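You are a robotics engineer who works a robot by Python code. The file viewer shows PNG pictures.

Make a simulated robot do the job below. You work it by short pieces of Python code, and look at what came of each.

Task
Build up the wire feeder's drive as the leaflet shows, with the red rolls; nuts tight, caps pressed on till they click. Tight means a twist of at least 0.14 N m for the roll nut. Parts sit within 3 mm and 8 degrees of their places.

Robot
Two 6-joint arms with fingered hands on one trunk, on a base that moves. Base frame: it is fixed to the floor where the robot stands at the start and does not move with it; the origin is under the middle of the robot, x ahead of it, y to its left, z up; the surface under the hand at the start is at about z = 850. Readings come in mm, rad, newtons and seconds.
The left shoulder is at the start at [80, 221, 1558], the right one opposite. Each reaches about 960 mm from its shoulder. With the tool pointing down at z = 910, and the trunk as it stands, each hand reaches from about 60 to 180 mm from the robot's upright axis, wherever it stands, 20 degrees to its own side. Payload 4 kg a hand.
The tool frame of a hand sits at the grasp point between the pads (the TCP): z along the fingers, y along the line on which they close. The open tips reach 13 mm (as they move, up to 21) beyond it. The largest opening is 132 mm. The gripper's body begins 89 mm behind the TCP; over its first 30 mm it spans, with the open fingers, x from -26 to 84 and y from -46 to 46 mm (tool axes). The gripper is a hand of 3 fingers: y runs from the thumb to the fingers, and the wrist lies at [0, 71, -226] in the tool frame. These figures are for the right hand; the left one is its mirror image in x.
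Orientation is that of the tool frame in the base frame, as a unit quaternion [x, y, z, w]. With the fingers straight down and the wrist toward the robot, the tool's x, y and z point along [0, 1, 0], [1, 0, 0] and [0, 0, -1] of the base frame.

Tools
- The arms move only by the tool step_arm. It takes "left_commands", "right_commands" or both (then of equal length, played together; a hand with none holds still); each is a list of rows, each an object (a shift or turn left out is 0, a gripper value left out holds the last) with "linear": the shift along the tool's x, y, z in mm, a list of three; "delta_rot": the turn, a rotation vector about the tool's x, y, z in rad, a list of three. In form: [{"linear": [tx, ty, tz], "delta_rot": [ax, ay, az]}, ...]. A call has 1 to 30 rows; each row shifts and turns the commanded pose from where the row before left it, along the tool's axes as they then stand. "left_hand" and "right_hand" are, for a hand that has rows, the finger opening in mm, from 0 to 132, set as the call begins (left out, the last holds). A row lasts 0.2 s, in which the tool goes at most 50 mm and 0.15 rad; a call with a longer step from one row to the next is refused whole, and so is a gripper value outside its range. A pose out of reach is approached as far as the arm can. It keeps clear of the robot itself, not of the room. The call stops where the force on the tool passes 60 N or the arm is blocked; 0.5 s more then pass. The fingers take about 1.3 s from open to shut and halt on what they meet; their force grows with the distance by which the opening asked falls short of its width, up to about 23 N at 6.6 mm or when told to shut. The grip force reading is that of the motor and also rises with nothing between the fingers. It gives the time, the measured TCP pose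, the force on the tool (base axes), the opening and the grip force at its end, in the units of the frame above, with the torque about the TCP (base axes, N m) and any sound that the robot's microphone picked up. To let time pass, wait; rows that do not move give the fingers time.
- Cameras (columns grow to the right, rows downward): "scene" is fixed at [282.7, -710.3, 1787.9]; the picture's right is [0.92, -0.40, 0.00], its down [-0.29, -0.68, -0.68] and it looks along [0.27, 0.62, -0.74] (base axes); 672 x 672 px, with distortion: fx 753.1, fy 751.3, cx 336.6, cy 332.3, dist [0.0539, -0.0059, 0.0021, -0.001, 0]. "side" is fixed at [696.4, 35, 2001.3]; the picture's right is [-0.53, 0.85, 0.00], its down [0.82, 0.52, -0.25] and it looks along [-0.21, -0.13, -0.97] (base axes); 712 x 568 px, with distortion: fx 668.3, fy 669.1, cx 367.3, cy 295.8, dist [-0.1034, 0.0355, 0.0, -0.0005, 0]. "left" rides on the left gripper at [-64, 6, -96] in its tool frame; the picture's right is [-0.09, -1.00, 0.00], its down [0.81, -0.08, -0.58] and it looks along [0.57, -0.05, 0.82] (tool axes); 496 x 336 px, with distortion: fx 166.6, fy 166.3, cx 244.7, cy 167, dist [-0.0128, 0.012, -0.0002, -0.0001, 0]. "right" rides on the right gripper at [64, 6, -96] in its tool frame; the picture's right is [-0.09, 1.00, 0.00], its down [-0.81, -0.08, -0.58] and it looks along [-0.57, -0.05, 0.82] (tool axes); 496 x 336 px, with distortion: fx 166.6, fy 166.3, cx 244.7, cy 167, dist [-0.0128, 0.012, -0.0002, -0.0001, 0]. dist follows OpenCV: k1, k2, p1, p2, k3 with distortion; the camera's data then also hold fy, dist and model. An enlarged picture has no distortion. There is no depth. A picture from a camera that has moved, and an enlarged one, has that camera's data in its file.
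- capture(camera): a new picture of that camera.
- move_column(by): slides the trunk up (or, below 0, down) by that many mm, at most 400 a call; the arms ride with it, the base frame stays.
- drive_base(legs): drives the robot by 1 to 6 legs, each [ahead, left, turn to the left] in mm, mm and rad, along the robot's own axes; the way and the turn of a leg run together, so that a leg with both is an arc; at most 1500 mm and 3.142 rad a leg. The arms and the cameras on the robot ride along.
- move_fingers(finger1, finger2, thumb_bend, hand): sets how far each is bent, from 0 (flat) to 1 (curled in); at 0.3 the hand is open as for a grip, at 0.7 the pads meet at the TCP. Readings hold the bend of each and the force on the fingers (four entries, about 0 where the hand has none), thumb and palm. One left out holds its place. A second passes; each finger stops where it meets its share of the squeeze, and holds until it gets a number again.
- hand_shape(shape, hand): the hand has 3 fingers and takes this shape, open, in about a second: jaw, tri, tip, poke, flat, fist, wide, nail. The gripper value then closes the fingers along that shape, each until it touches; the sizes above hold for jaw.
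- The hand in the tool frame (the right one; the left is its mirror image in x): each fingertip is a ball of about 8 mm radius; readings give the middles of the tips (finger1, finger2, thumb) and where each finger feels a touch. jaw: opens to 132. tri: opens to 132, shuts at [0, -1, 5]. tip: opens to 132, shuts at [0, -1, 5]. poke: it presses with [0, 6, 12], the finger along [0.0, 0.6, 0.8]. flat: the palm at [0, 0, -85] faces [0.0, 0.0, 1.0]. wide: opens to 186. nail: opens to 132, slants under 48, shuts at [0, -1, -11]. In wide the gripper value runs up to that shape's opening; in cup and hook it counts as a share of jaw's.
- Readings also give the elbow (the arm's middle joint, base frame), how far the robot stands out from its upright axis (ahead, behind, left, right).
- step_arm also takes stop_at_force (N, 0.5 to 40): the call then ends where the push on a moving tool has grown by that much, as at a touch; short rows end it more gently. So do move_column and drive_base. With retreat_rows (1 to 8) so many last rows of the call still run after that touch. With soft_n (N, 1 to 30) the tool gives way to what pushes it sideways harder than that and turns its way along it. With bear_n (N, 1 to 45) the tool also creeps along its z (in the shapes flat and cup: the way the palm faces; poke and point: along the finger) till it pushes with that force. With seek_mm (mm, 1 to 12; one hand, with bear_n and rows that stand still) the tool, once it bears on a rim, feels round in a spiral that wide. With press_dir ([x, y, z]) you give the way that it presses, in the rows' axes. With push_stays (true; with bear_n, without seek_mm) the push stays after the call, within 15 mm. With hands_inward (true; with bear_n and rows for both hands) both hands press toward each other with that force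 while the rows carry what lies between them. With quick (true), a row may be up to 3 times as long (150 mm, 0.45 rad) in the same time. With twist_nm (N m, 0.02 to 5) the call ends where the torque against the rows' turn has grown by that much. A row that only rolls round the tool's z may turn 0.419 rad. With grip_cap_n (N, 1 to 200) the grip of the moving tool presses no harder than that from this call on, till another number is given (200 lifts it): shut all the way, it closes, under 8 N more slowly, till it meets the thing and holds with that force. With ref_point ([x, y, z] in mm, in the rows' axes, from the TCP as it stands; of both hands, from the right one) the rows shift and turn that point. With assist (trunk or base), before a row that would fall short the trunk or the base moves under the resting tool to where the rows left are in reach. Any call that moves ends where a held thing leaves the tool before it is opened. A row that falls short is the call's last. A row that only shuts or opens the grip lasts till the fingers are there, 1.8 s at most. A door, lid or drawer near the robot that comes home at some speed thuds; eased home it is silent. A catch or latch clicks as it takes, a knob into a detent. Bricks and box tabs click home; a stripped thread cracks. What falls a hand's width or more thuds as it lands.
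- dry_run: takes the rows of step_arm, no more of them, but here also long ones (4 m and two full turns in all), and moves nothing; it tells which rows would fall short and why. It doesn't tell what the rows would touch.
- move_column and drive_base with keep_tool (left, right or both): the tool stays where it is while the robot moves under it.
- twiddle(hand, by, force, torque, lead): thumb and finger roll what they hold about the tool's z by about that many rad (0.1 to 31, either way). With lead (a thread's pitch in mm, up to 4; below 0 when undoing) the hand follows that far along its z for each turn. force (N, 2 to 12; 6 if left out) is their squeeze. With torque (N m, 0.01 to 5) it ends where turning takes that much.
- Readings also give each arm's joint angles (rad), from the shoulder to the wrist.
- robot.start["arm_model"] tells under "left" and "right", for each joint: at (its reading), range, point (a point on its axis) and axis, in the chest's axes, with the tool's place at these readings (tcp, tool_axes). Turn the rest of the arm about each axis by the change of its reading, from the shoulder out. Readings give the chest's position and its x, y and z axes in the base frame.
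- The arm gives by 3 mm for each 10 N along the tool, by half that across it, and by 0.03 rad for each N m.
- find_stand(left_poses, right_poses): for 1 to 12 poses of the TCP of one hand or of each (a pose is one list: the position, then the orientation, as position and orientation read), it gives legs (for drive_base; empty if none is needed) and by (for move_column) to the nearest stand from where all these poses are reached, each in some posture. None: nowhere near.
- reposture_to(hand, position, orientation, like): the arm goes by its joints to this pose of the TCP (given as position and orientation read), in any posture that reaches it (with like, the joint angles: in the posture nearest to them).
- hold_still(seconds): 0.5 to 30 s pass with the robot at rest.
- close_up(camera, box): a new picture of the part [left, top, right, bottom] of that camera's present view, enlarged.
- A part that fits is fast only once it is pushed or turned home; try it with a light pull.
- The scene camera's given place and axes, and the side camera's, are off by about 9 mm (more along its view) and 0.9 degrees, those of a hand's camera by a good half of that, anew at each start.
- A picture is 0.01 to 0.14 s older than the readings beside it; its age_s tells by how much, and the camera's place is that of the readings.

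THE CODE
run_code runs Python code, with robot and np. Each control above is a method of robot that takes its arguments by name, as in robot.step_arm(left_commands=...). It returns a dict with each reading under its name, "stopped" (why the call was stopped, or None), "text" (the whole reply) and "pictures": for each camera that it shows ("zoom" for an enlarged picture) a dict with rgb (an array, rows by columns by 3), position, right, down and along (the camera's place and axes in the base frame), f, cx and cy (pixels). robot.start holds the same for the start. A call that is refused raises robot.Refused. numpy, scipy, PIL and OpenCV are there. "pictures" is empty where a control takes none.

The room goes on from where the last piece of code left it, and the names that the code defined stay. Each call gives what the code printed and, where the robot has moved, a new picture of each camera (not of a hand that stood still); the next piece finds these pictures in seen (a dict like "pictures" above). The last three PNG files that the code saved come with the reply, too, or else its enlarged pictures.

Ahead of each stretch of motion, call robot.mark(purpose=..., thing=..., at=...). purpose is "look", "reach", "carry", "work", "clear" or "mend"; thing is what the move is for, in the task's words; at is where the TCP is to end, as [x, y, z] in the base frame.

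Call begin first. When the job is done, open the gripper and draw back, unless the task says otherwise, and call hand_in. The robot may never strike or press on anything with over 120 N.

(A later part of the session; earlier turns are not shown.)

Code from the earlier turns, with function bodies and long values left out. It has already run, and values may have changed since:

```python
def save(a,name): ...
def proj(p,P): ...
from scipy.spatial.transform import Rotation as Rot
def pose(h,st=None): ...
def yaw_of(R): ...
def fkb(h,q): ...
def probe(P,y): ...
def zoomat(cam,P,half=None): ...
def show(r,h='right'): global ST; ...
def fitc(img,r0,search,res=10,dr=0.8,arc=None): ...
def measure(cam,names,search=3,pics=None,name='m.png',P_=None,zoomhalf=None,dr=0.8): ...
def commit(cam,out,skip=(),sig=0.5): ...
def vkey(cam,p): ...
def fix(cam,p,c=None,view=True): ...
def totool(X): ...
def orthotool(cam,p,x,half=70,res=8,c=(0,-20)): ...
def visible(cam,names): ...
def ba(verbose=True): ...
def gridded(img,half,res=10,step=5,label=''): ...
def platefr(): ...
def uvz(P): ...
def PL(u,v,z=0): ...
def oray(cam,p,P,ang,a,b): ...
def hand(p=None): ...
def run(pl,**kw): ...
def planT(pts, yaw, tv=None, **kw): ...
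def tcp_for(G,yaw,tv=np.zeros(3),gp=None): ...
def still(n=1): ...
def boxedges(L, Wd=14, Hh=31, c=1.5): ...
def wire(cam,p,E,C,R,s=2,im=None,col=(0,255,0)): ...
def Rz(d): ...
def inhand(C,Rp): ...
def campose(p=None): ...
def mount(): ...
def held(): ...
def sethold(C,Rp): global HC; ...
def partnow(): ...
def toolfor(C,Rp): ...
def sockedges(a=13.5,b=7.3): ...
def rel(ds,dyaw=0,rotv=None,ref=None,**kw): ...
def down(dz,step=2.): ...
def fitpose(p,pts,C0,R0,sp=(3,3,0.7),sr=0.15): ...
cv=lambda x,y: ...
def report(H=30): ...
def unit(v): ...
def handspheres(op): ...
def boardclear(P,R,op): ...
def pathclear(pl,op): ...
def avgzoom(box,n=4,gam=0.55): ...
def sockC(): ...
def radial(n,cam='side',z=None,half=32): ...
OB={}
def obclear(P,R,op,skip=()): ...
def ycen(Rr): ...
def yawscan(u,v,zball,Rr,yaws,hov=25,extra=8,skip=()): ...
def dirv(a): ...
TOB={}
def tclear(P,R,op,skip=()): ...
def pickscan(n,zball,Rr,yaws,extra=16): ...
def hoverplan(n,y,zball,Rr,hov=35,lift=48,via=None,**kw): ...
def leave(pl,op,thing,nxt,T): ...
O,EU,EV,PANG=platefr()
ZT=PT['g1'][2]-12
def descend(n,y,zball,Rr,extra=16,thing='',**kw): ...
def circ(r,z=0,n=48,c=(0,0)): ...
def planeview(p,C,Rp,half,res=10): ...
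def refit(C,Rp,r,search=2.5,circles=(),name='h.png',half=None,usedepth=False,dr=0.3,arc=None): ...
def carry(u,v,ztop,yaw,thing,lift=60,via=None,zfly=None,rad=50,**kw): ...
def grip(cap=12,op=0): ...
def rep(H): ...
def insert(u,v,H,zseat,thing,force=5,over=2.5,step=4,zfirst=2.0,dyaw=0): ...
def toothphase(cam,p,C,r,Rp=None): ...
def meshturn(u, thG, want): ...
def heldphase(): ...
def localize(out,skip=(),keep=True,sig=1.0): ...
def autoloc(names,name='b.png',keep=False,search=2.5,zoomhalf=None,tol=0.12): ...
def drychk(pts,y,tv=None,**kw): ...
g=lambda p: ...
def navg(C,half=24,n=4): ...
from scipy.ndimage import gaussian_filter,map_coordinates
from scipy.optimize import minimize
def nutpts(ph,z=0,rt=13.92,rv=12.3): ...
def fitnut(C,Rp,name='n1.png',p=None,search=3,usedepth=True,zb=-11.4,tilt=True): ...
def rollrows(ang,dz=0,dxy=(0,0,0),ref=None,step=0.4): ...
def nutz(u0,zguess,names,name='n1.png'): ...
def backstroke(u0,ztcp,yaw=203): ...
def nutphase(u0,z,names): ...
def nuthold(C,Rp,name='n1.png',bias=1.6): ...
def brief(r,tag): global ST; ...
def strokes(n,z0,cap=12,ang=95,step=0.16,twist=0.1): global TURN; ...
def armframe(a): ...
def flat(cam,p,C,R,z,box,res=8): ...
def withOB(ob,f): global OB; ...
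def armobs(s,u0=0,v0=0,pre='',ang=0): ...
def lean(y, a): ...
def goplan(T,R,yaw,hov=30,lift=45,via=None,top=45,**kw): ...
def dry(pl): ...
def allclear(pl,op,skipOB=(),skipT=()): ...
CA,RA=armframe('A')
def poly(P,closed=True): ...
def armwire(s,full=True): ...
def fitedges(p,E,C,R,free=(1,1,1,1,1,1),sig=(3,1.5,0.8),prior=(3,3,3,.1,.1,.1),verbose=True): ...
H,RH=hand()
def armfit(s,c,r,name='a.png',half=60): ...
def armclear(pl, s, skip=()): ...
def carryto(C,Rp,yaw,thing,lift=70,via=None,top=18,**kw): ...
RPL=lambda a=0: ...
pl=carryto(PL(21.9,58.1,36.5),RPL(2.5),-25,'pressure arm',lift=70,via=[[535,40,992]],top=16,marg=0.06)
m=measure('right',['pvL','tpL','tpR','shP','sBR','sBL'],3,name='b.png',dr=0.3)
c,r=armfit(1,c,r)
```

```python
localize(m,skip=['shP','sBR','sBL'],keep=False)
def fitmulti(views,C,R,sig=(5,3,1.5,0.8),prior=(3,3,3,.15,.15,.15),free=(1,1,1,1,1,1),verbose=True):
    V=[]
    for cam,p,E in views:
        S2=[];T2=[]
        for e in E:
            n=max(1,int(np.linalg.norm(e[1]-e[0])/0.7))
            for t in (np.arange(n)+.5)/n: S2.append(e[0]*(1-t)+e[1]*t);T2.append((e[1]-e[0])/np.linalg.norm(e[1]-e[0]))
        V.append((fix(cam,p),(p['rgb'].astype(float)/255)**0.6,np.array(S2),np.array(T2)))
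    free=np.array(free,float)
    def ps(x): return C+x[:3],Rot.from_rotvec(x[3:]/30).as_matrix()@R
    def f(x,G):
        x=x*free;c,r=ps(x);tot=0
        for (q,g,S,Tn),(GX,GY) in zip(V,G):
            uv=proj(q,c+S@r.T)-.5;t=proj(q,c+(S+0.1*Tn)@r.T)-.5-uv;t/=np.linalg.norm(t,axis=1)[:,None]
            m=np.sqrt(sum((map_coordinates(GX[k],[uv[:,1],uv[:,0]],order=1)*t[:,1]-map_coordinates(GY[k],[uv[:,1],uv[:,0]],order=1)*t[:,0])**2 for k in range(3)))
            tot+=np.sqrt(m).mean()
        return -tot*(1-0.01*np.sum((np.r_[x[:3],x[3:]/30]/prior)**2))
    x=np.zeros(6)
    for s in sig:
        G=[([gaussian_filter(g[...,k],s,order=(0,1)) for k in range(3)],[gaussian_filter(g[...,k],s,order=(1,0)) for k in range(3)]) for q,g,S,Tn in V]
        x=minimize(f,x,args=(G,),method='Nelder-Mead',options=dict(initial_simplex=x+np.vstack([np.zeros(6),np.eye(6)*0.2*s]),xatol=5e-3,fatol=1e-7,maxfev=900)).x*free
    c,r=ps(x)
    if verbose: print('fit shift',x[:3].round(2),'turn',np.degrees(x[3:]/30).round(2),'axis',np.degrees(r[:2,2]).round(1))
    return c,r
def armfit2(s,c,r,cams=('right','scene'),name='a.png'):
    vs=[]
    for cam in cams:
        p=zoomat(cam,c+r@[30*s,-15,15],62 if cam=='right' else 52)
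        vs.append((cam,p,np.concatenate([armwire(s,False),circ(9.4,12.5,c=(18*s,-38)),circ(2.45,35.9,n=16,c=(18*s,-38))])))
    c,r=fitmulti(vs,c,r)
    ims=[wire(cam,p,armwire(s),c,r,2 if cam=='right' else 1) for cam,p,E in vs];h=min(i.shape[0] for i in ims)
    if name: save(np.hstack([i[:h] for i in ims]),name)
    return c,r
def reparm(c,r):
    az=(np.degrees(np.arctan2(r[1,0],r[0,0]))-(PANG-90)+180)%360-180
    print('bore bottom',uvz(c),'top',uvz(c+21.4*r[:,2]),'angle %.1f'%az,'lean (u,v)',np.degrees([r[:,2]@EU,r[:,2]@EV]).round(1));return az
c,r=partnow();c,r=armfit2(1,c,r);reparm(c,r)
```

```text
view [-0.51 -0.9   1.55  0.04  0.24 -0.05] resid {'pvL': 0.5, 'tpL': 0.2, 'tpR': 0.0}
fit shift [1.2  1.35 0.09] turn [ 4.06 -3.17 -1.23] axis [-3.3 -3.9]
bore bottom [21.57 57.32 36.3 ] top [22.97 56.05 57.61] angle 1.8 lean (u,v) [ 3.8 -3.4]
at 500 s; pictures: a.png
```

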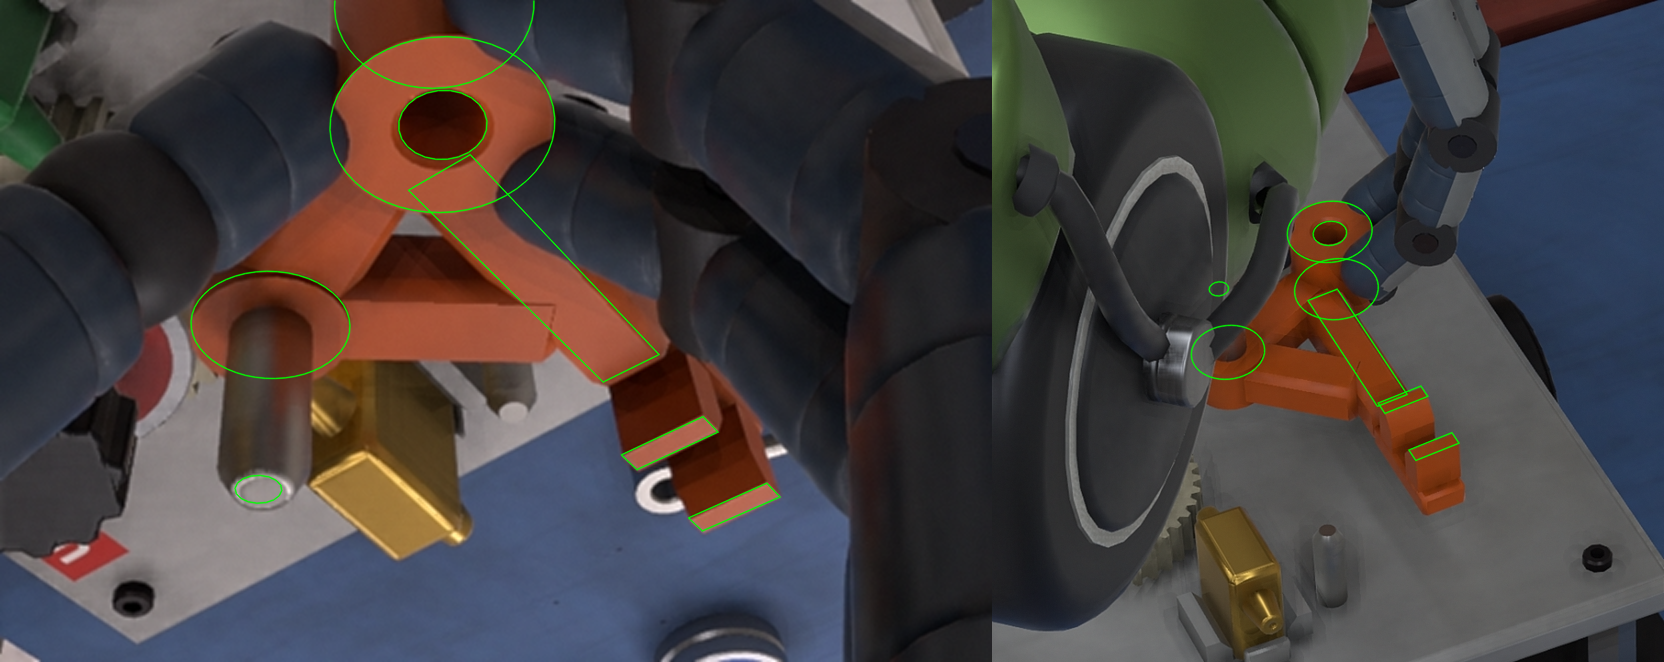

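```python
sethold(c,r)
def moveto(C,Rp,n=2,extra=(),**kw):
    """bring the held part to pose C,Rp by n equal rows, then the extra base-frame steps"""
    c,r=partnow();H,RH=hand();P,R=pose('right')
    W=Rp@r.T;rv=Rot.from_matrix(W).as_rotvec();rows=[];arm=H-c;Rc=R;prev=H.copy()
    for i in range(1,n+1):
        Wi=Rot.from_rotvec(rv*i/n).as_matrix();Pi=c+(np.array(C)-c)*i/n+Wi@arm;Ri=Wi@R
        rows.append(dict(linear=[float(a) for a in Rc.T@(Pi-prev)],delta_rot=[float(a) for a in Rot.from_matrix(Rc.T@Ri).as_rotvec()]));Rc=Ri;prev=Pi
    for d in extra: rows.append(dict(linear=[float(a) for a in Rc.T@np.array(d,float)]))
    t=robot.dry_run(right_commands=rows)['text'].split('\n')[0]
    if 'short' in t: raise Exception(t)
    return show(robot.step_arm(right_commands=rows,**kw))
robot.mark(purpose='carry',thing='pressure arm',at=list(pose('right')[0]-[0,0,36]))
moveto(PL(21.9,58.1,32.5),RPL(2.5),n=3,stop_at_force=3)
autoloc(['pvL','tpL','tpR'])
c,r=partnow();c,r=armfit2(1,c,r);reparm(c,r);sethold(c,r)
```

```text
t 501.4 stopped: None | P [585.6 188.2 974.1] yaw -24.2 tilt [-6.77 -1.78 -0.  ] | F [-0.7, 0.2, -0.3] T [0.03, 0.0, 0.0] | open 13.4 grip 14.1
   tips [[11.8, 9.0, 5.1], [-11.6, 10.2, 4.5], [-0.1, -18.2, 3.6]] ff [5.8, 8.0, 0.0, 0.0, 11.6, 0.1] q [-0.871, 0.422, 0.0, 1.107, 0.583, -1.766, 1.374]
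   >> right_touch: [[7.1, 5.1, 5.0], [-8.3, 6.2, 4.4], [0.9, -10.3, 3.9]] | right joints allow a turn about the tool's z of: [1.571, -0.524]
view [ 0.02 -0.93  0.14  0.18 -0.34  0.99] resid {'pvL': 0.0, 'tpL': 0.2, 'tpR': 0.3}
fit shift [-0.08 -0.24 -0.05] turn [-0.69 -0.17 -0.16] axis [-0.3  0.8]
bore bottom [21.87 57.63 32.89] top [21.56 57.52 54.29] angle 2.2 lean (u,v) [-0.8 -0.3]
at 501 s; pictures: scene, right, side, b.png, a.png
```

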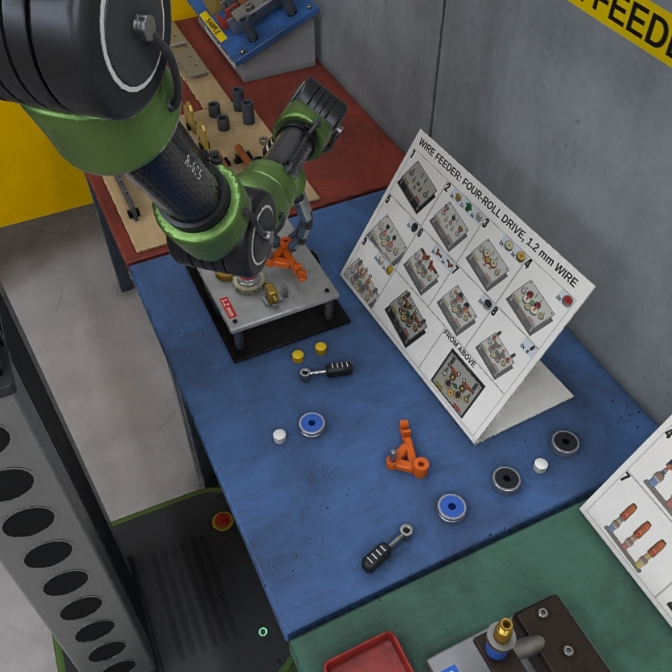

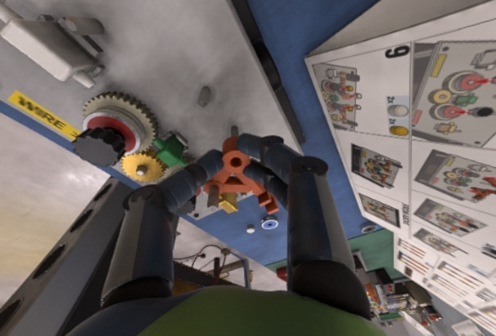

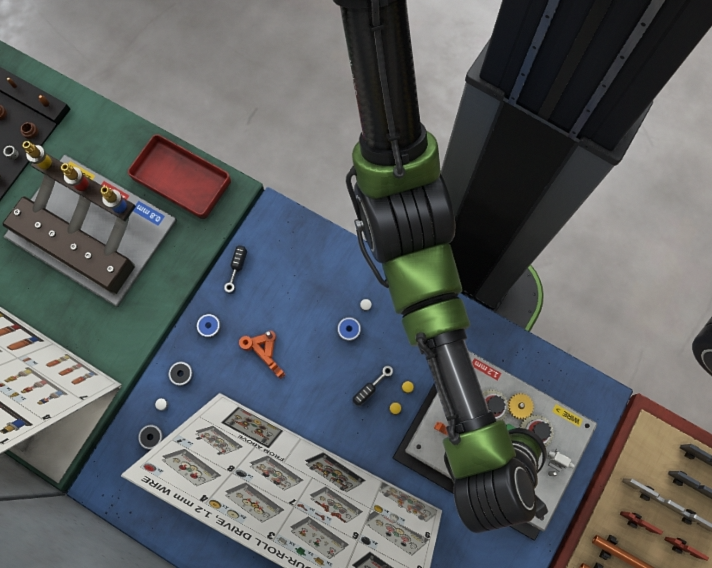

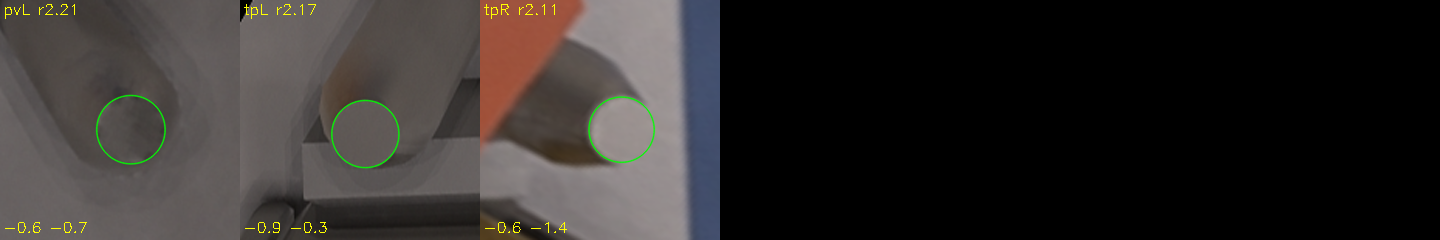

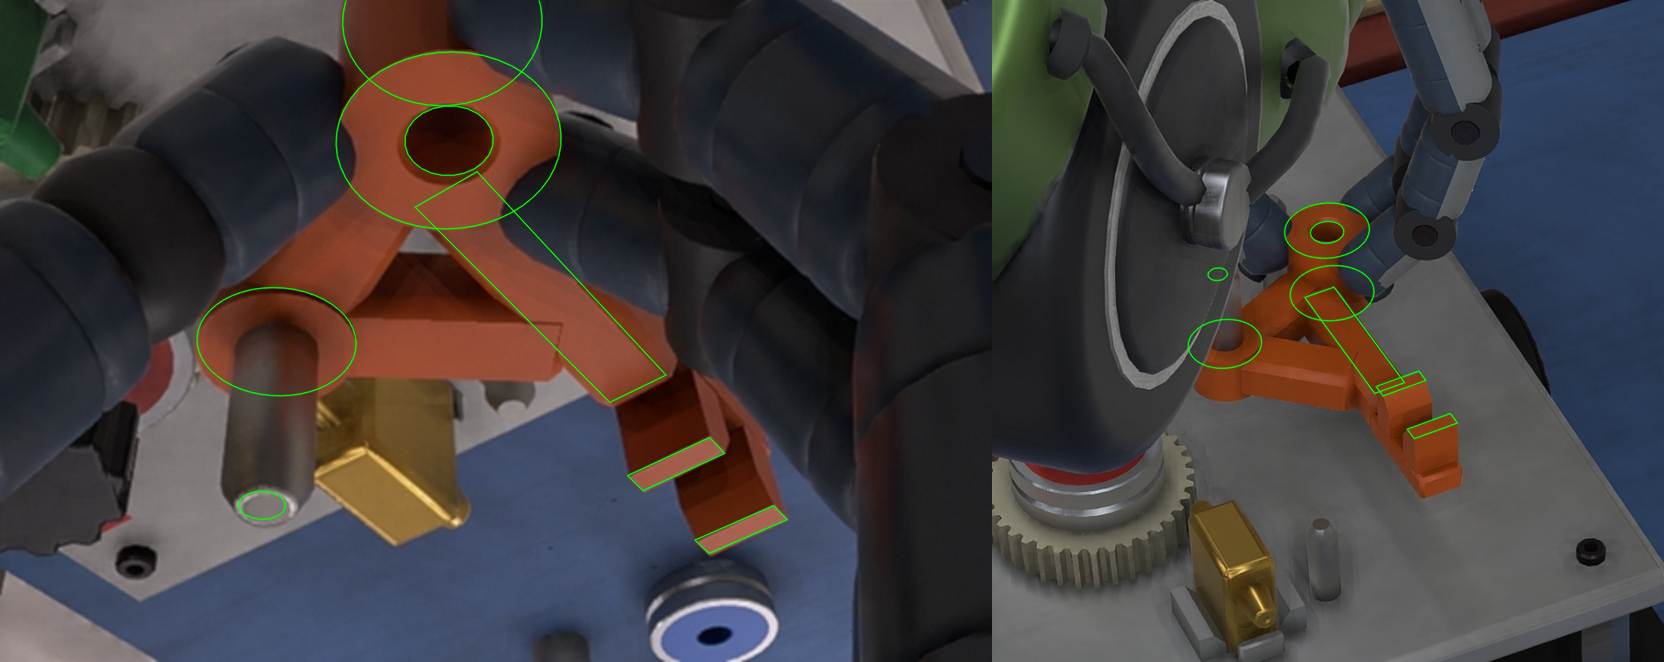

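```python
H,RH=hand();print([obclear(H-[0,0,33],RH,o,('pvR',)) for o in (14,26)])
moveto(PL(21.9,58.1,31),RPL(2.5),n=1,extra=down(32.5,4),stop_at_force=5)
autoloc(['pvL','tpL'],name=None)
c,r=partnow();c,r=armfit2(1,c,r);reparm(c,r);sethold(c,r)
```

```text
[(12.1, 'gdC'), (8.8, 'gdC')]
t 503.8 stopped: None | P [587.6 188.5 942. ] yaw -24.1 tilt [-5.8  -1.16 -0.  ] | F [-2.4, -0.7, 1.9] T [0.0, -0.03, 0.02] | open 13.5 grip 13.5
   tips [[11.4, 7.5, 4.8], [-11.6, 10.2, 4.5], [-0.1, -18.2, 3.6]] ff [6.0, 8.7, 0.0, 0.1, 12.8, 0.0] q [-0.86, 0.449, 0.0, 0.963, 0.588, -1.672, 1.297]
   >> right_touch: [[6.3, 5.6, 5.3], [-8.3, 6.4, 3.8], [1.2, -12.3, 2.8]] | right joints allow a turn about the tool's z of: [1.571, -1.222]
view [-0.3   1.98 -0.16 -0.42 -0.37  0.14] resid {'pvL': 0.3, 'tpL': 0.1}
fit shift [-0.18  0.24  0.61] turn [ 0.48 -0.18 -0.07] axis [ 0.  -0.7]
bore bottom [21.39 58.48  0.19] top [21.64 58.48 21.59] angle 2.2 lean (u,v) [0.7 0. ]
at 504 s; pictures: scene, right, side, a.png
```

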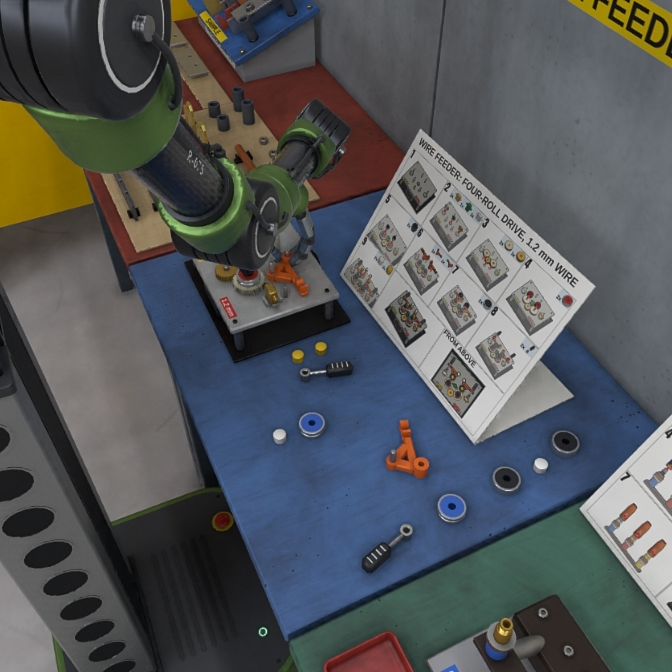

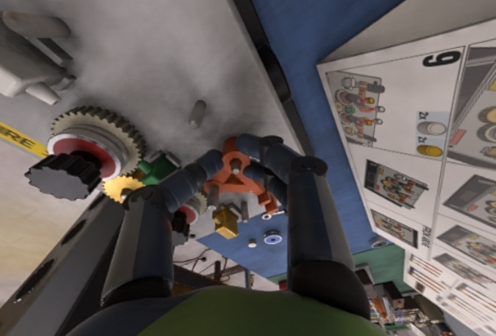

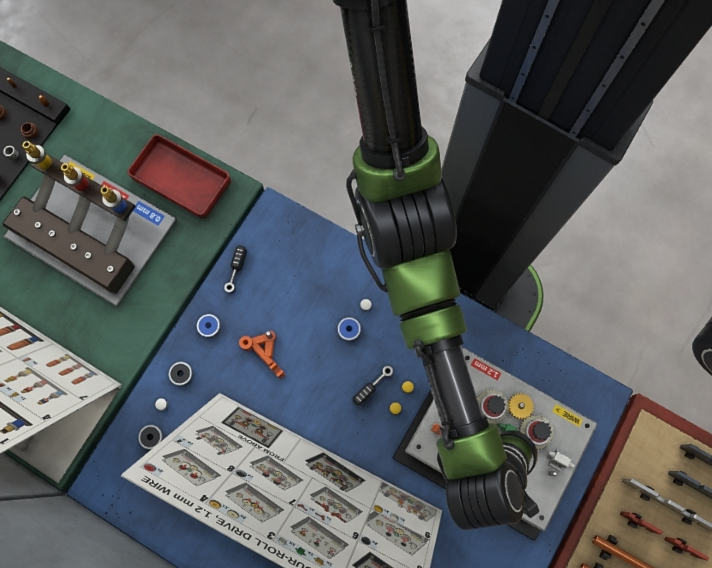

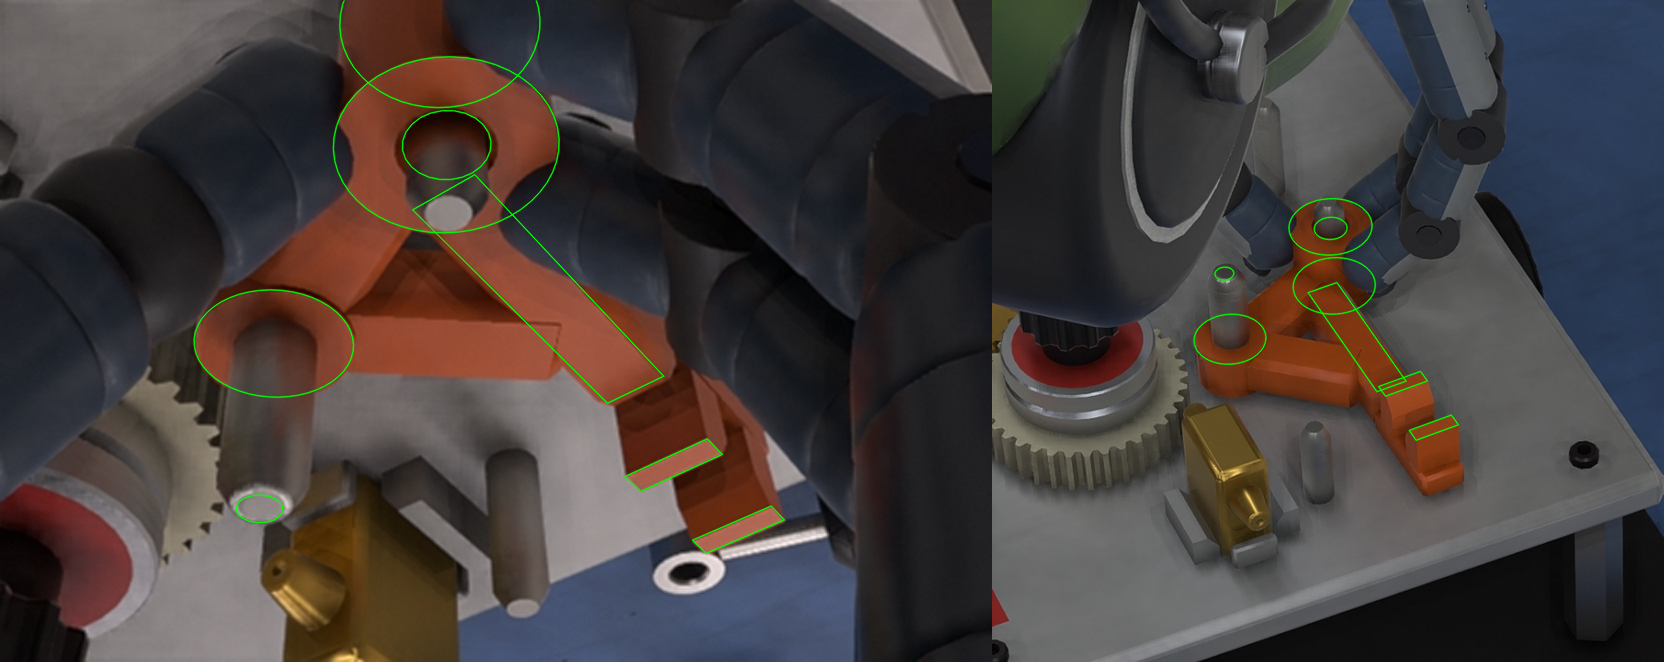

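```python
OB.update(armobs(1,21.9,58.1,'R_',2.2))
CB,RB=armframe('B');dyB=np.degrees(np.arctan2(RB[1,0],RB[0,0]))-(PANG-90);yB=32+dyB
Rg=lean(yB,7.5);TB=np.r_[CB[:2],ZT+15.8]-Rg@[0,1.0,4.5];print(yB,TB)
pl=goplan(TB,Rg,yB,hov=26,lift=45,via=[[600,20,978]],top=28,marg=0.06,endtilt=True)
dry(pl);allclear(pl,26,('R_boss','pvR'),('aB',));print(pathclear(pl,26))
print([(tuple(int(a) for a in P),int(yaw_of(R)[0]),int(np.degrees(np.arccos(-R[2,2])))) for P,R in zip(pl['Ps'],pl['Rs'])])
pl2=goplan(TB,Rg,yB,hov=0,lift=45,via=[[600,20,978]],top=50,marg=0.05,endtilt=True);dry(pl2);print(np.degrees(np.arccos(-pl2['Rs'][-1][2,2])))
```

```text
15.308180488296074 [ 623.04 -236.25  872.06]
plan right: 14 rows, L 484, tilt max 15 deg, worst margin (np.float64(0.06), 5, 7), ik err 0.0, q end [ 0.01 -0.12  0.    1.58 -0.16 -1.85 -0.28]
14 every row is in reach
clear: plate (2.3, 'R_l1') table (6.1, 'plate')
(75.0, 198.2)
[((587, 188, 942), -24, 5), ((587, 188, 960), -24, 5), ((589, 170, 982), -22, 5), ((592, 129, 983), -18, 4), ((596, 89, 981), -15, 8), ((599, 48, 978), -11, 13), ((603, 7, 974), -7, 16), ((606, -33, 966), -3, 18), ((610, -74, 958), 0, 19), ((614, -114, 950), 4, 20), ((617, -155, 942), 8, 20), ((621, -195, 933), 12, 19), ((624, -226, 923), 15, 17), ((624, -234, 908), 15, 16), ((624, -234, 897), 15, 16)]
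plan right: 14 rows, L 504, tilt max 14 deg, worst margin (np.float64(0.05), 5, 7), ik err 0.0, q end [ 0.02 -0.06  0.    1.44 -0.16 -1.84 -0.28]
14 every row is in reach
12.20516899714823
at 504 s; pictures: scene, side
```

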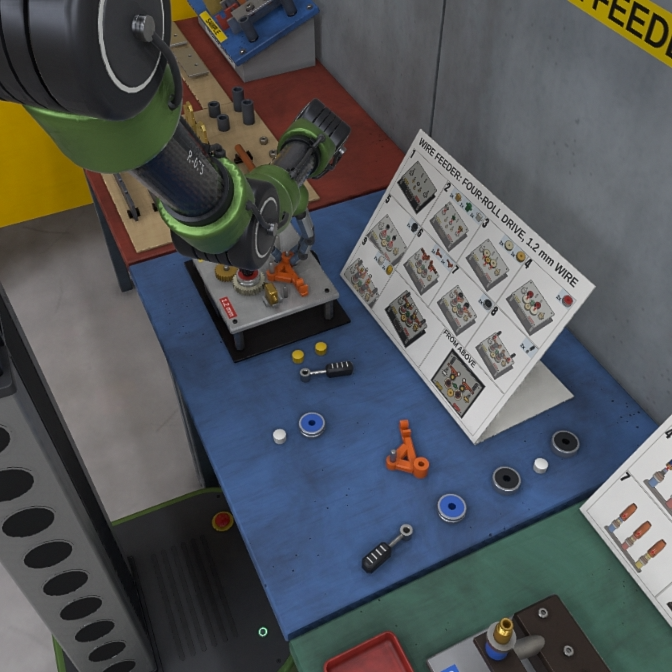

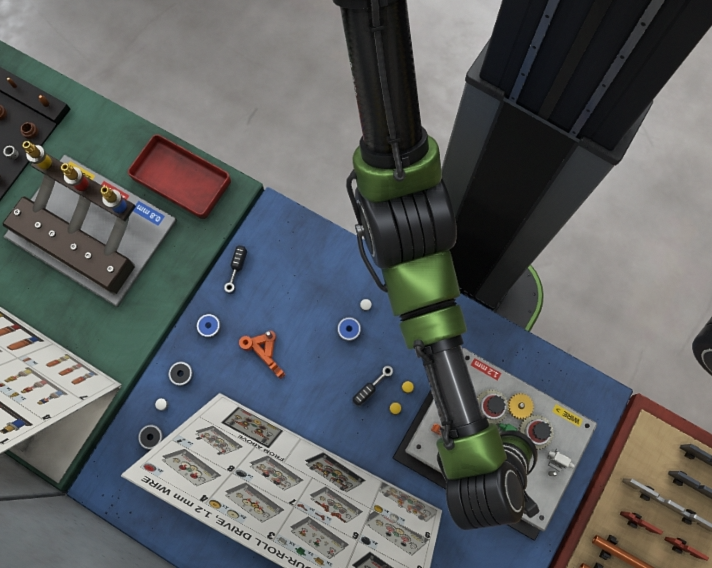

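```python
def allclear(pl,op,skipOB=(),skipT=(),start=0):
    off=pose('right')[0]-hand()[0];Z=[]
    for i in range(start,len(pl['Ps'])-1):
        for t in (0,0.33,0.67): Z.append((pl['Ps'][i]*(1-t)+pl['Ps'][i+1]*t-off,pl['Rs'][i] if t<.5 else pl['Rs'][i+1]))
    Z.append((pl['Ps'][-1]-off,pl['Rs'][-1]))
    a=[obclear(P,R,op,skipOB) for P,R in Z];b=[tclear(P,R,op,skipT) for P,R in Z]
    print('clear: plate',min(a),a.index(min(a))//3+start,'table',min(b),b.index(min(b))//3+start,[x[0] for x in a[:9]])
pl=goplan(TB,Rg,yB,hov=26,lift=50,via=[[600,20,980]],top=28,marg=0.05,endtilt=True,rad=25)
allclear(pl,26,(),('aB',))
leave(pl,27,'pressure arm','pressure arm',TB)
m=measure('right',['aB_piv','aB_pin','blue2','blk1','eye2'],4,name='b.png',dr=0.3)
p=zoomat('scene',PL(50,35,15),60);save((255*(p['rgb']/255)**0.8).astype(np.uint8),'s1.png')
```

```text
plan right: 14 rows, L 493, tilt max 15 deg, worst margin (np.float64(0.05), 5, 7), ik err 0.0, q end [ 0.01 -0.12  0.    1.58 -0.16 -1.86 -0.28]
clear: plate (0.9, 'R_boss') 0 table (6.2, 'plate') 0 [0.9, 0.9, 2.5, 6.6, 10.4, 17.0, 24.5, 21.2, 22.7]
t 505.2 stopped: None | P [587.  189.3 939.6] yaw -24.1 tilt [-5.96 -1.13 -0.  ] | F [-0.7, -0.2, -0.7] T [-0.01, -0.02, -0.01] | open 29.3 grip 0.0
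   tips [[11.5, 22.5, 5.0], [-12.1, 21.0, 5.5], [-0.1, -21.8, 3.8]] ff [0.0, 0.1, 0.0, 0.1, 0.1, 0.0] q [-0.862, 0.45, 0.0, 0.955, 0.588, -1.667, 1.293]
   >> right joints allow a turn about the tool's z of: [1.571, -1.222]
t 508.5 stopped: None | P [ 625.7 -234.6  897.1] yaw 15.3 tilt [  1.31 -15.9    0.  ] | F [0.1, 1.0, -0.1] T [0.02, -0.01, 0.0] | open 29.3 grip 0.1
   tips [[11.5, 22.5, 5.0], [-12.1, 21.0, 5.5], [-0.1, -21.8, 3.8]] ff [0.0, 0.1, 0.0, 0.0, 0.1, 0.0] q [0.005, -0.124, 0.0, 1.588, -0.159, -1.861, -0.271]
   >> right joints allow a turn about the tool's z of: [3.316, -2.443]
at 509 s; pictures: scene, right, side, b.png, s1.png
```

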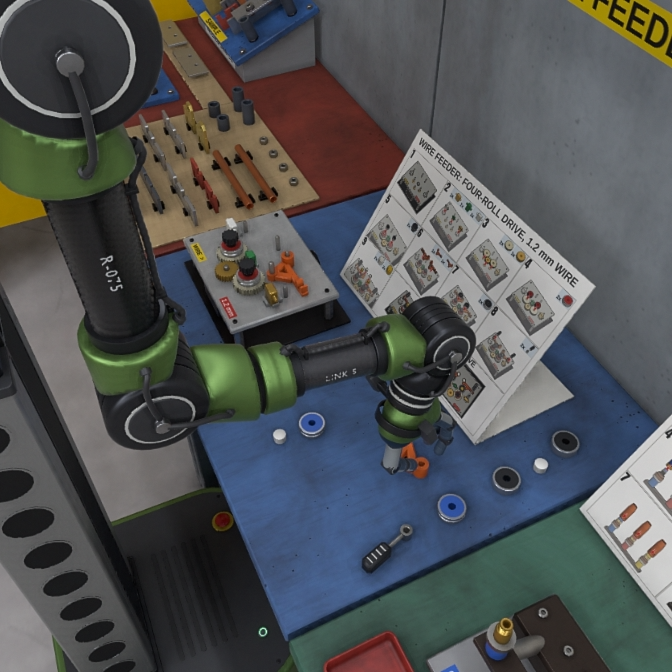

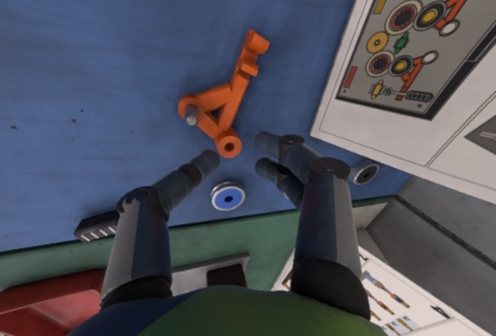

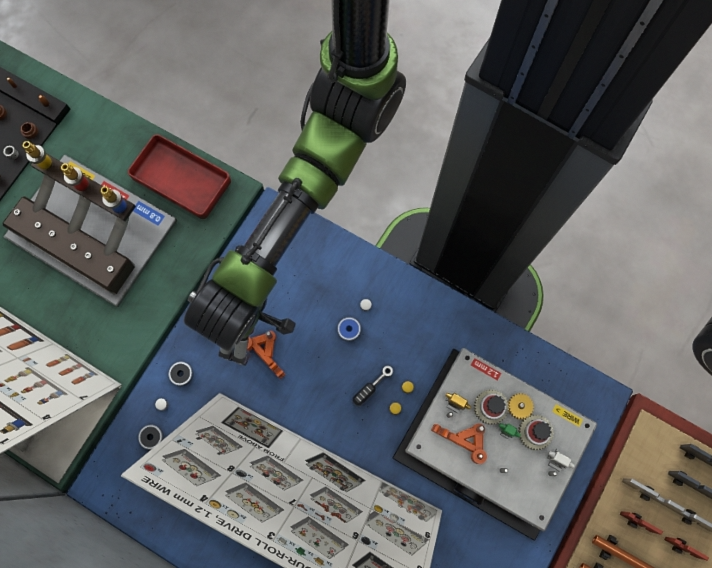

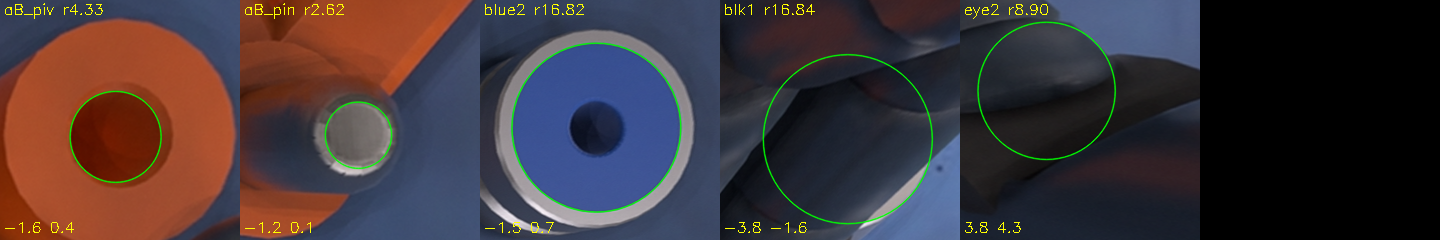

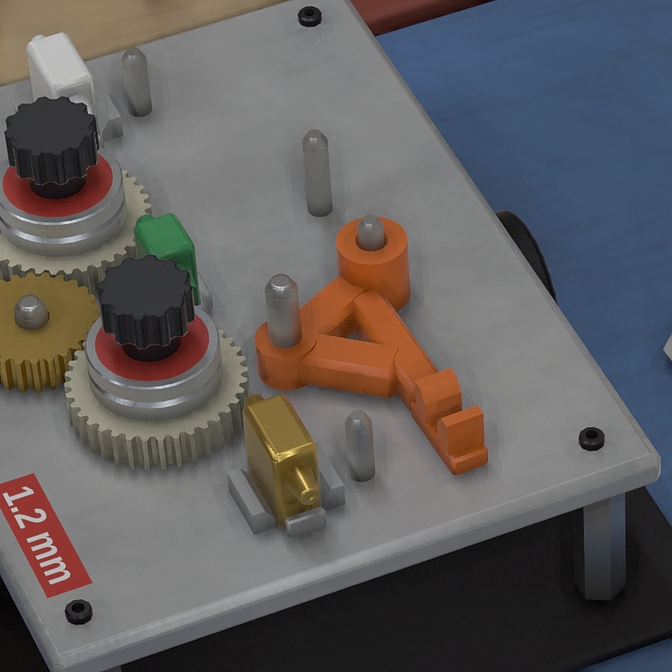

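```python
localize(m,skip=['aB_pin','blk1','eye2'],keep=False)
robot.mark(purpose='reach',thing='pressure arm',at=list(TB))
y,tv=yaw_of(Rg)
pl=planT([TB+[0,0,15],TB],y,tv,d1=0,v=10,marg=0.0,endtilt=True);dry(pl);print([round(np.degrees(np.arccos(-R[2,2])),1) for R in pl['Rs']])
run(pl,stop_at_force=2)
autoloc(['aB_piv','blue2'],name=None)
c,r=armfit2(-1,CB,RB,cams=('right',))
H,RH=hand();print('boss in tool',RH.T@(CB+[0,0,15.8]-H),RH.T@(c+15.8*r[:,2]-H))
```

```text
view [ 1.39  0.33  0.07 -0.34  0.41  0.27] resid {'aB_piv': 0.4, 'blue2': 0.3}
plan right: 3 rows, L 26, tilt max 0 deg, worst margin (np.float64(0.09), 5, 2), ik err 0.0, q end [ 0.02 -0.    0.    1.37 -0.16 -1.91 -0.3 ]
3 every row is in reach
[np.float64(16.0), np.float64(13.1), np.float64(10.2), np.float64(7.5)]
t 510.0 stopped: None | P [ 622.8 -237.8  871.2] yaw 15.6 tilt [ 2.05 -7.17  0.  ] | F [0.8, 0.9, -0.5] T [-0.05, -0.02, -0.02] | open 29.3 grip 0.0
   tips [[11.5, 22.5, 5.0], [-12.1, 21.0, 5.5], [-0.1, -21.8, 3.8]] ff [0.0, 0.0, 0.0, 0.0, 0.0, 0.1] q [0.019, -0.019, 0.0, 1.393, -0.164, -1.918, -0.305]
   >> right joints allow a turn about the tool's z of: [3.316, -2.618]
view [ 0.43  0.15 -0.07 -0.21 -0.03  0.39] resid {'aB_piv': 0.4, 'blue2': 0.4}
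fit shift [0.11 0.23 0.62] turn [ 0.56  0.26 -0.22] axis [ 0.3 -0.6]
boss in tool [1.   2.36 4.65] [1.02 2.64 4.06]
at 510 s; pictures: scene, right, side, a.png
```

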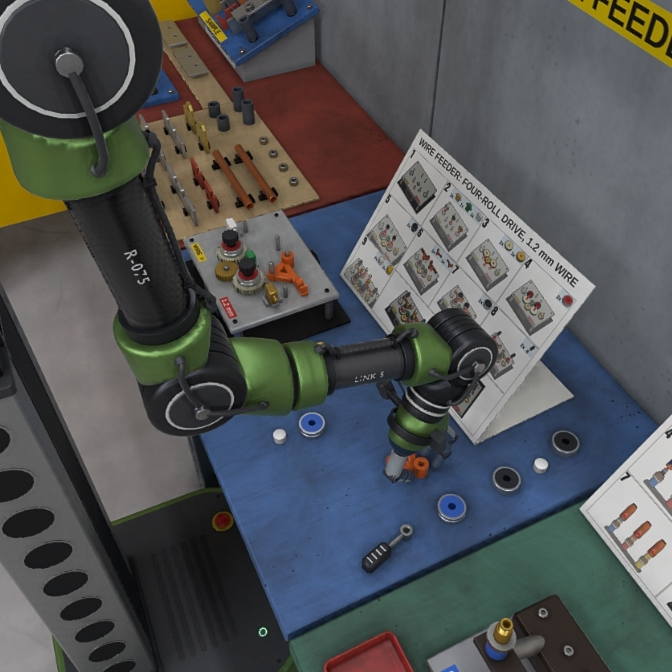

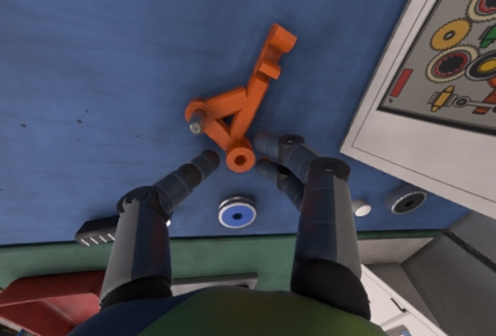

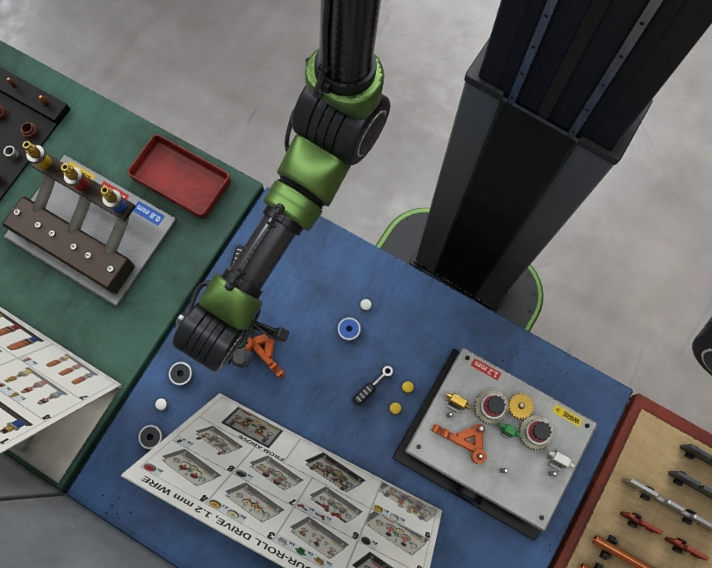

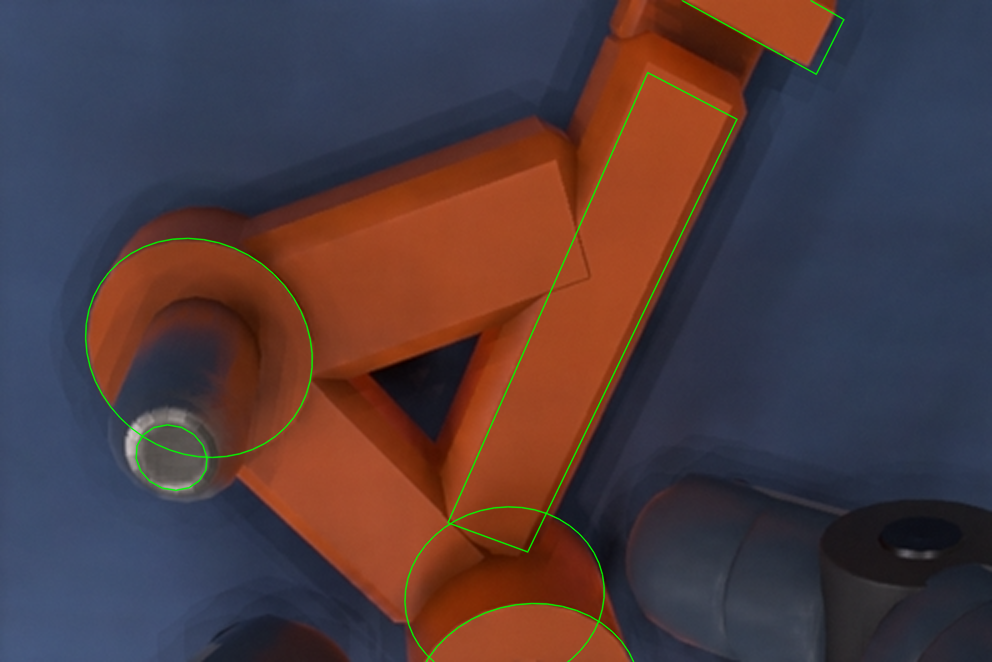

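```python
grip(18)
def armfit2(s,c,r,cams=('right','scene'),name='a.png',half=None):
    vs=[]
    for cam in cams:
        if cam=='right':
            q=fix('right',robot.capture(camera='right')['pictures']['right']);uv=proj(q,c+armwire(s,False).reshape(-1,3)@r.T)
            lo,hi=uv.min(0)-6,uv.max(0)+6;cc=(lo+hi)/2;hw=max((hi-lo)[0],(hi-lo)[1]*1.49)/2
            box=[cc[0]-hw,cc[1]-hw/1.49,cc[0]+hw,cc[1]+hw/1.49];box=[int(max(0,round(b))) for b in box]
            p=robot.close_up(camera='right',box=box)['pictures']['zoom']
        else: p=zoomat(cam,c+r@[30*s,-15,15],52)
        vs.append((cam,p,np.concatenate([armwire(s,False),circ(9.4,12.5,c=(18*s,-38)),circ(2.45,35.9,n=16,c=(18*s,-38))])))
    c,r=fitmulti(vs,c,r,sig=(4,2.5,1.5,0.8))
    ims=[wire(cam,p,armwire(s),c,r,2 if cam=='right' else 1) for cam,p,E in vs];h=min(i.shape[0] for i in ims)
    if name: save(np.hstack([i[:h] for i in ims]),name)
    return c,r
c,r=armfit2(-1,CB,RB,cams=('right',));sethold(c,r)
pl=carryto(PL(-21.9,58.1,37.5),RPL(-2.5),30,'pressure arm',lift=65,via=[[590,60,996]],top=14,marg=0.04,endtilt=True)
dry(pl);allclear(pl,15,(),('aB',));armclear(pl,-1);print(pathclear(pl,15),[round(np.degrees(np.arccos(-R[2,2]))) for R in pl['Rs']])
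```

```text
t 511.5 stopped: None | P [ 622.8 -237.7  871.2] yaw 15.6 tilt [ 2.05 -7.17  0.  ] | F [0.9, -0.3, 0.4] T [-0.05, -0.03, 0.01] | open 14.1 grip 13.3
   tips [[11.6, 12.8, 4.4], [-12.3, 12.6, 4.6], [-0.4, -14.6, 3.2]] ff [6.6, 5.8, 0.1, 0.1, 11.2, 0.0] q [0.019, -0.017, 0.0, 1.393, -0.164, -1.918, -0.305]
   >> right_touch: [[7.9, 9.1, 3.8], [-6.8, 9.5, 4.2], [-1.0, -8.6, 4.9]] | right joints allow a turn about the tool's z of: [3.316, -2.618]
t 512.3 stopped: None | P [ 622.9 -237.6  871.2] yaw 15.6 tilt [ 1.98 -7.26  0.  ] | F [0.7, 0.2, 0.9] T [-0.01, 0.03, 0.0] | open 13.1 grip 17.1
   tips [[11.6, 12.8, 4.4], [-12.3, 12.6, 4.6], [-0.4, -14.6, 3.2]] ff [7.9, 7.1, 0.0, 0.0, 13.6, 0.0] q [0.019, -0.017, 0.0, 1.393, -0.164, -1.918, -0.305]
   >> right_touch: [[7.3, 9.5, 3.7], [-6.7, 9.4, 5.0], [-1.1, -9.5, 4.2]] | right joints allow a turn about the tool's z of: [3.316, -2.618]
fit shift [-0.76 -0.09  1.48] turn [-0.92 -1.22  1.88] axis [-1.2  0.9]
plan right: 15 rows, L 535, tilt max 18 deg, worst margin (np.float64(0.04), 5, 8), ik err 0.0, q end [-0.96  0.4   0.    1.16  0.29 -1.89  0.48]
target [581.25 228.24 977.89] 27.92985041007719 [ 4.06 -5.29  0.  ]
15 every row is in reach
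clear: plate (12.7, 'pvL') 15 table (36.4, 'blue2') 0 [99, 99, 99, 99, 99, 99, 99, 99, 99]
[(0, (99, '')), (16, (99, '')), (45, (99, '')), (66, (99, '')), (75, (99, '')), (84, (99, '')), (93, (96.8, 'R_f2')), (102, (55.3, 'R_f2')), (111, (36.6, 'R_f2')), (118, (23.2, 'nzR')), (122, (22.3, 'gdR')), (122, (16.4, 'R_pin')), (122, (17.4, 'R_pin')), (120, (20.5, 'pvL')), (117, (16.6, 'pvL')), (107, (7.5, 'pvL'))]
(62.7, 190.8) [8, 12, 16, 19, 21, 22, 23, 24, 25, 25, 24, 23, 21, 19, 18, 17]
at 512 s; pictures: scene, right, side, a.png
```

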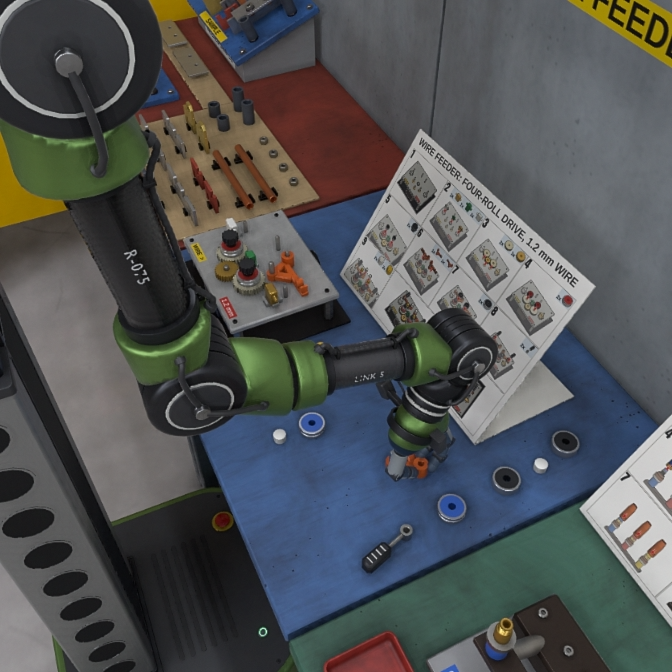

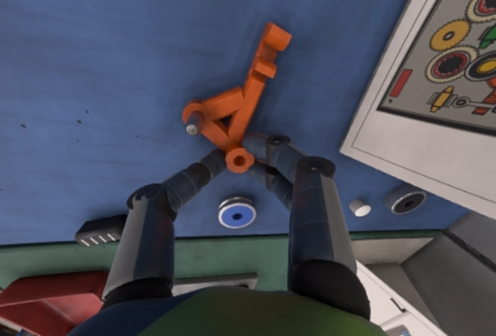

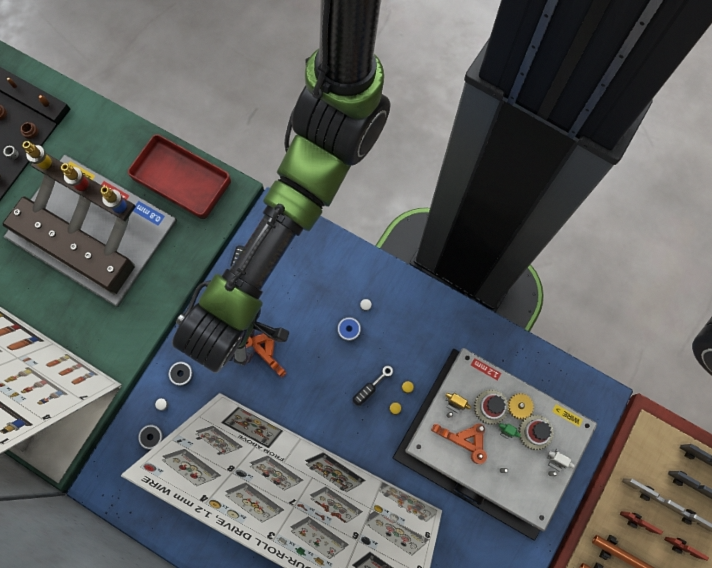

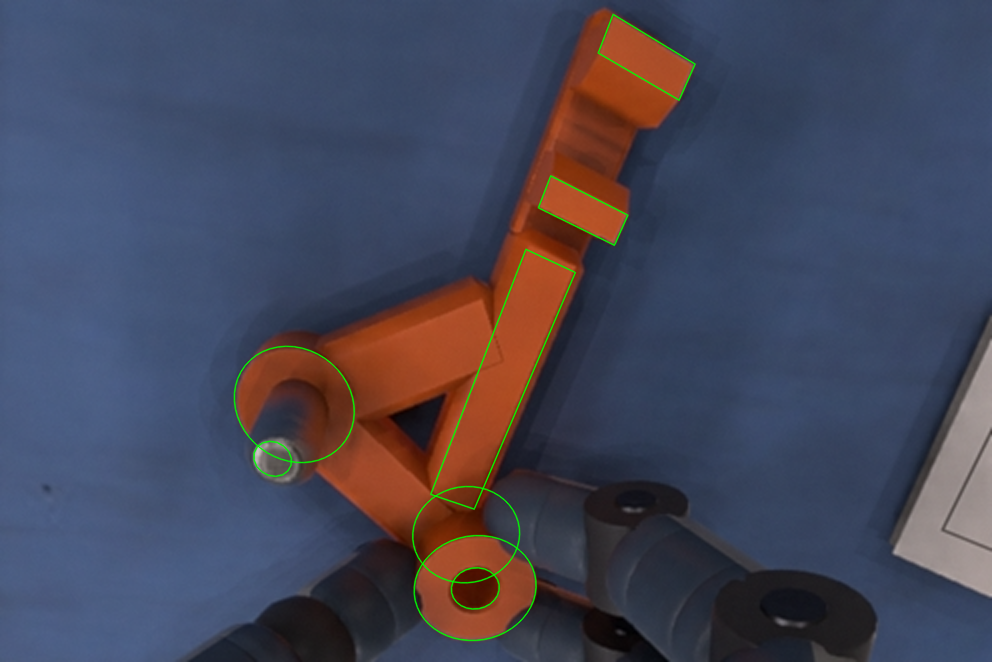

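```python
pl=carryto(PL(-21.9,58.1,37.5),RPL(-2.5),30,'pressure arm',lift=65,via=[[590,60,994]],top=10,marg=0.03,d1=0)
dry(pl);allclear(pl,15,(),('aB',));armclear(pl,-1);print(pathclear(pl,15),[round(np.degrees(np.arccos(-R[2,2]))) for R in pl['Rs']])
```

```text
plan right: 15 rows, L 532, tilt max 17 deg, worst margin (np.float64(0.0), 5, 12), ik err 0.0, q end [-0.96  0.55  0.    0.91  0.29 -1.97  0.51]
target [581.25 228.24 977.89] 27.92985041007719 [ 4.06 -5.29  0.  ]
15 every row is in reach
clear: plate (15.4, 'pvL') 15 table (36.4, 'blue2') 0 [99, 99, 99, 99, 99, 99, 99, 99, 99]
[(0, (99, '')), (16, (99, '')), (46, (99, '')), (67, (99, '')), (75, (99, '')), (84, (99, '')), (92, (94.3, 'R_f2')), (101, (52.5, 'R_f2')), (110, (35.2, 'R_f2')), (117, (21.8, 'nzR')), (120, (20.1, 'gdR')), (119, (13.6, 'R_pin')), (118, (18.6, 'pvR')), (117, (17.1, 'pvL')), (115, (14.5, 'pvL')), (107, (6.8, 'pvL'))]
(62.7, 190.8) [8, 12, 16, 19, 20, 22, 23, 23, 24, 24, 23, 22, 19, 12, 8, 7]
at 512 s; pictures: scene, side
```

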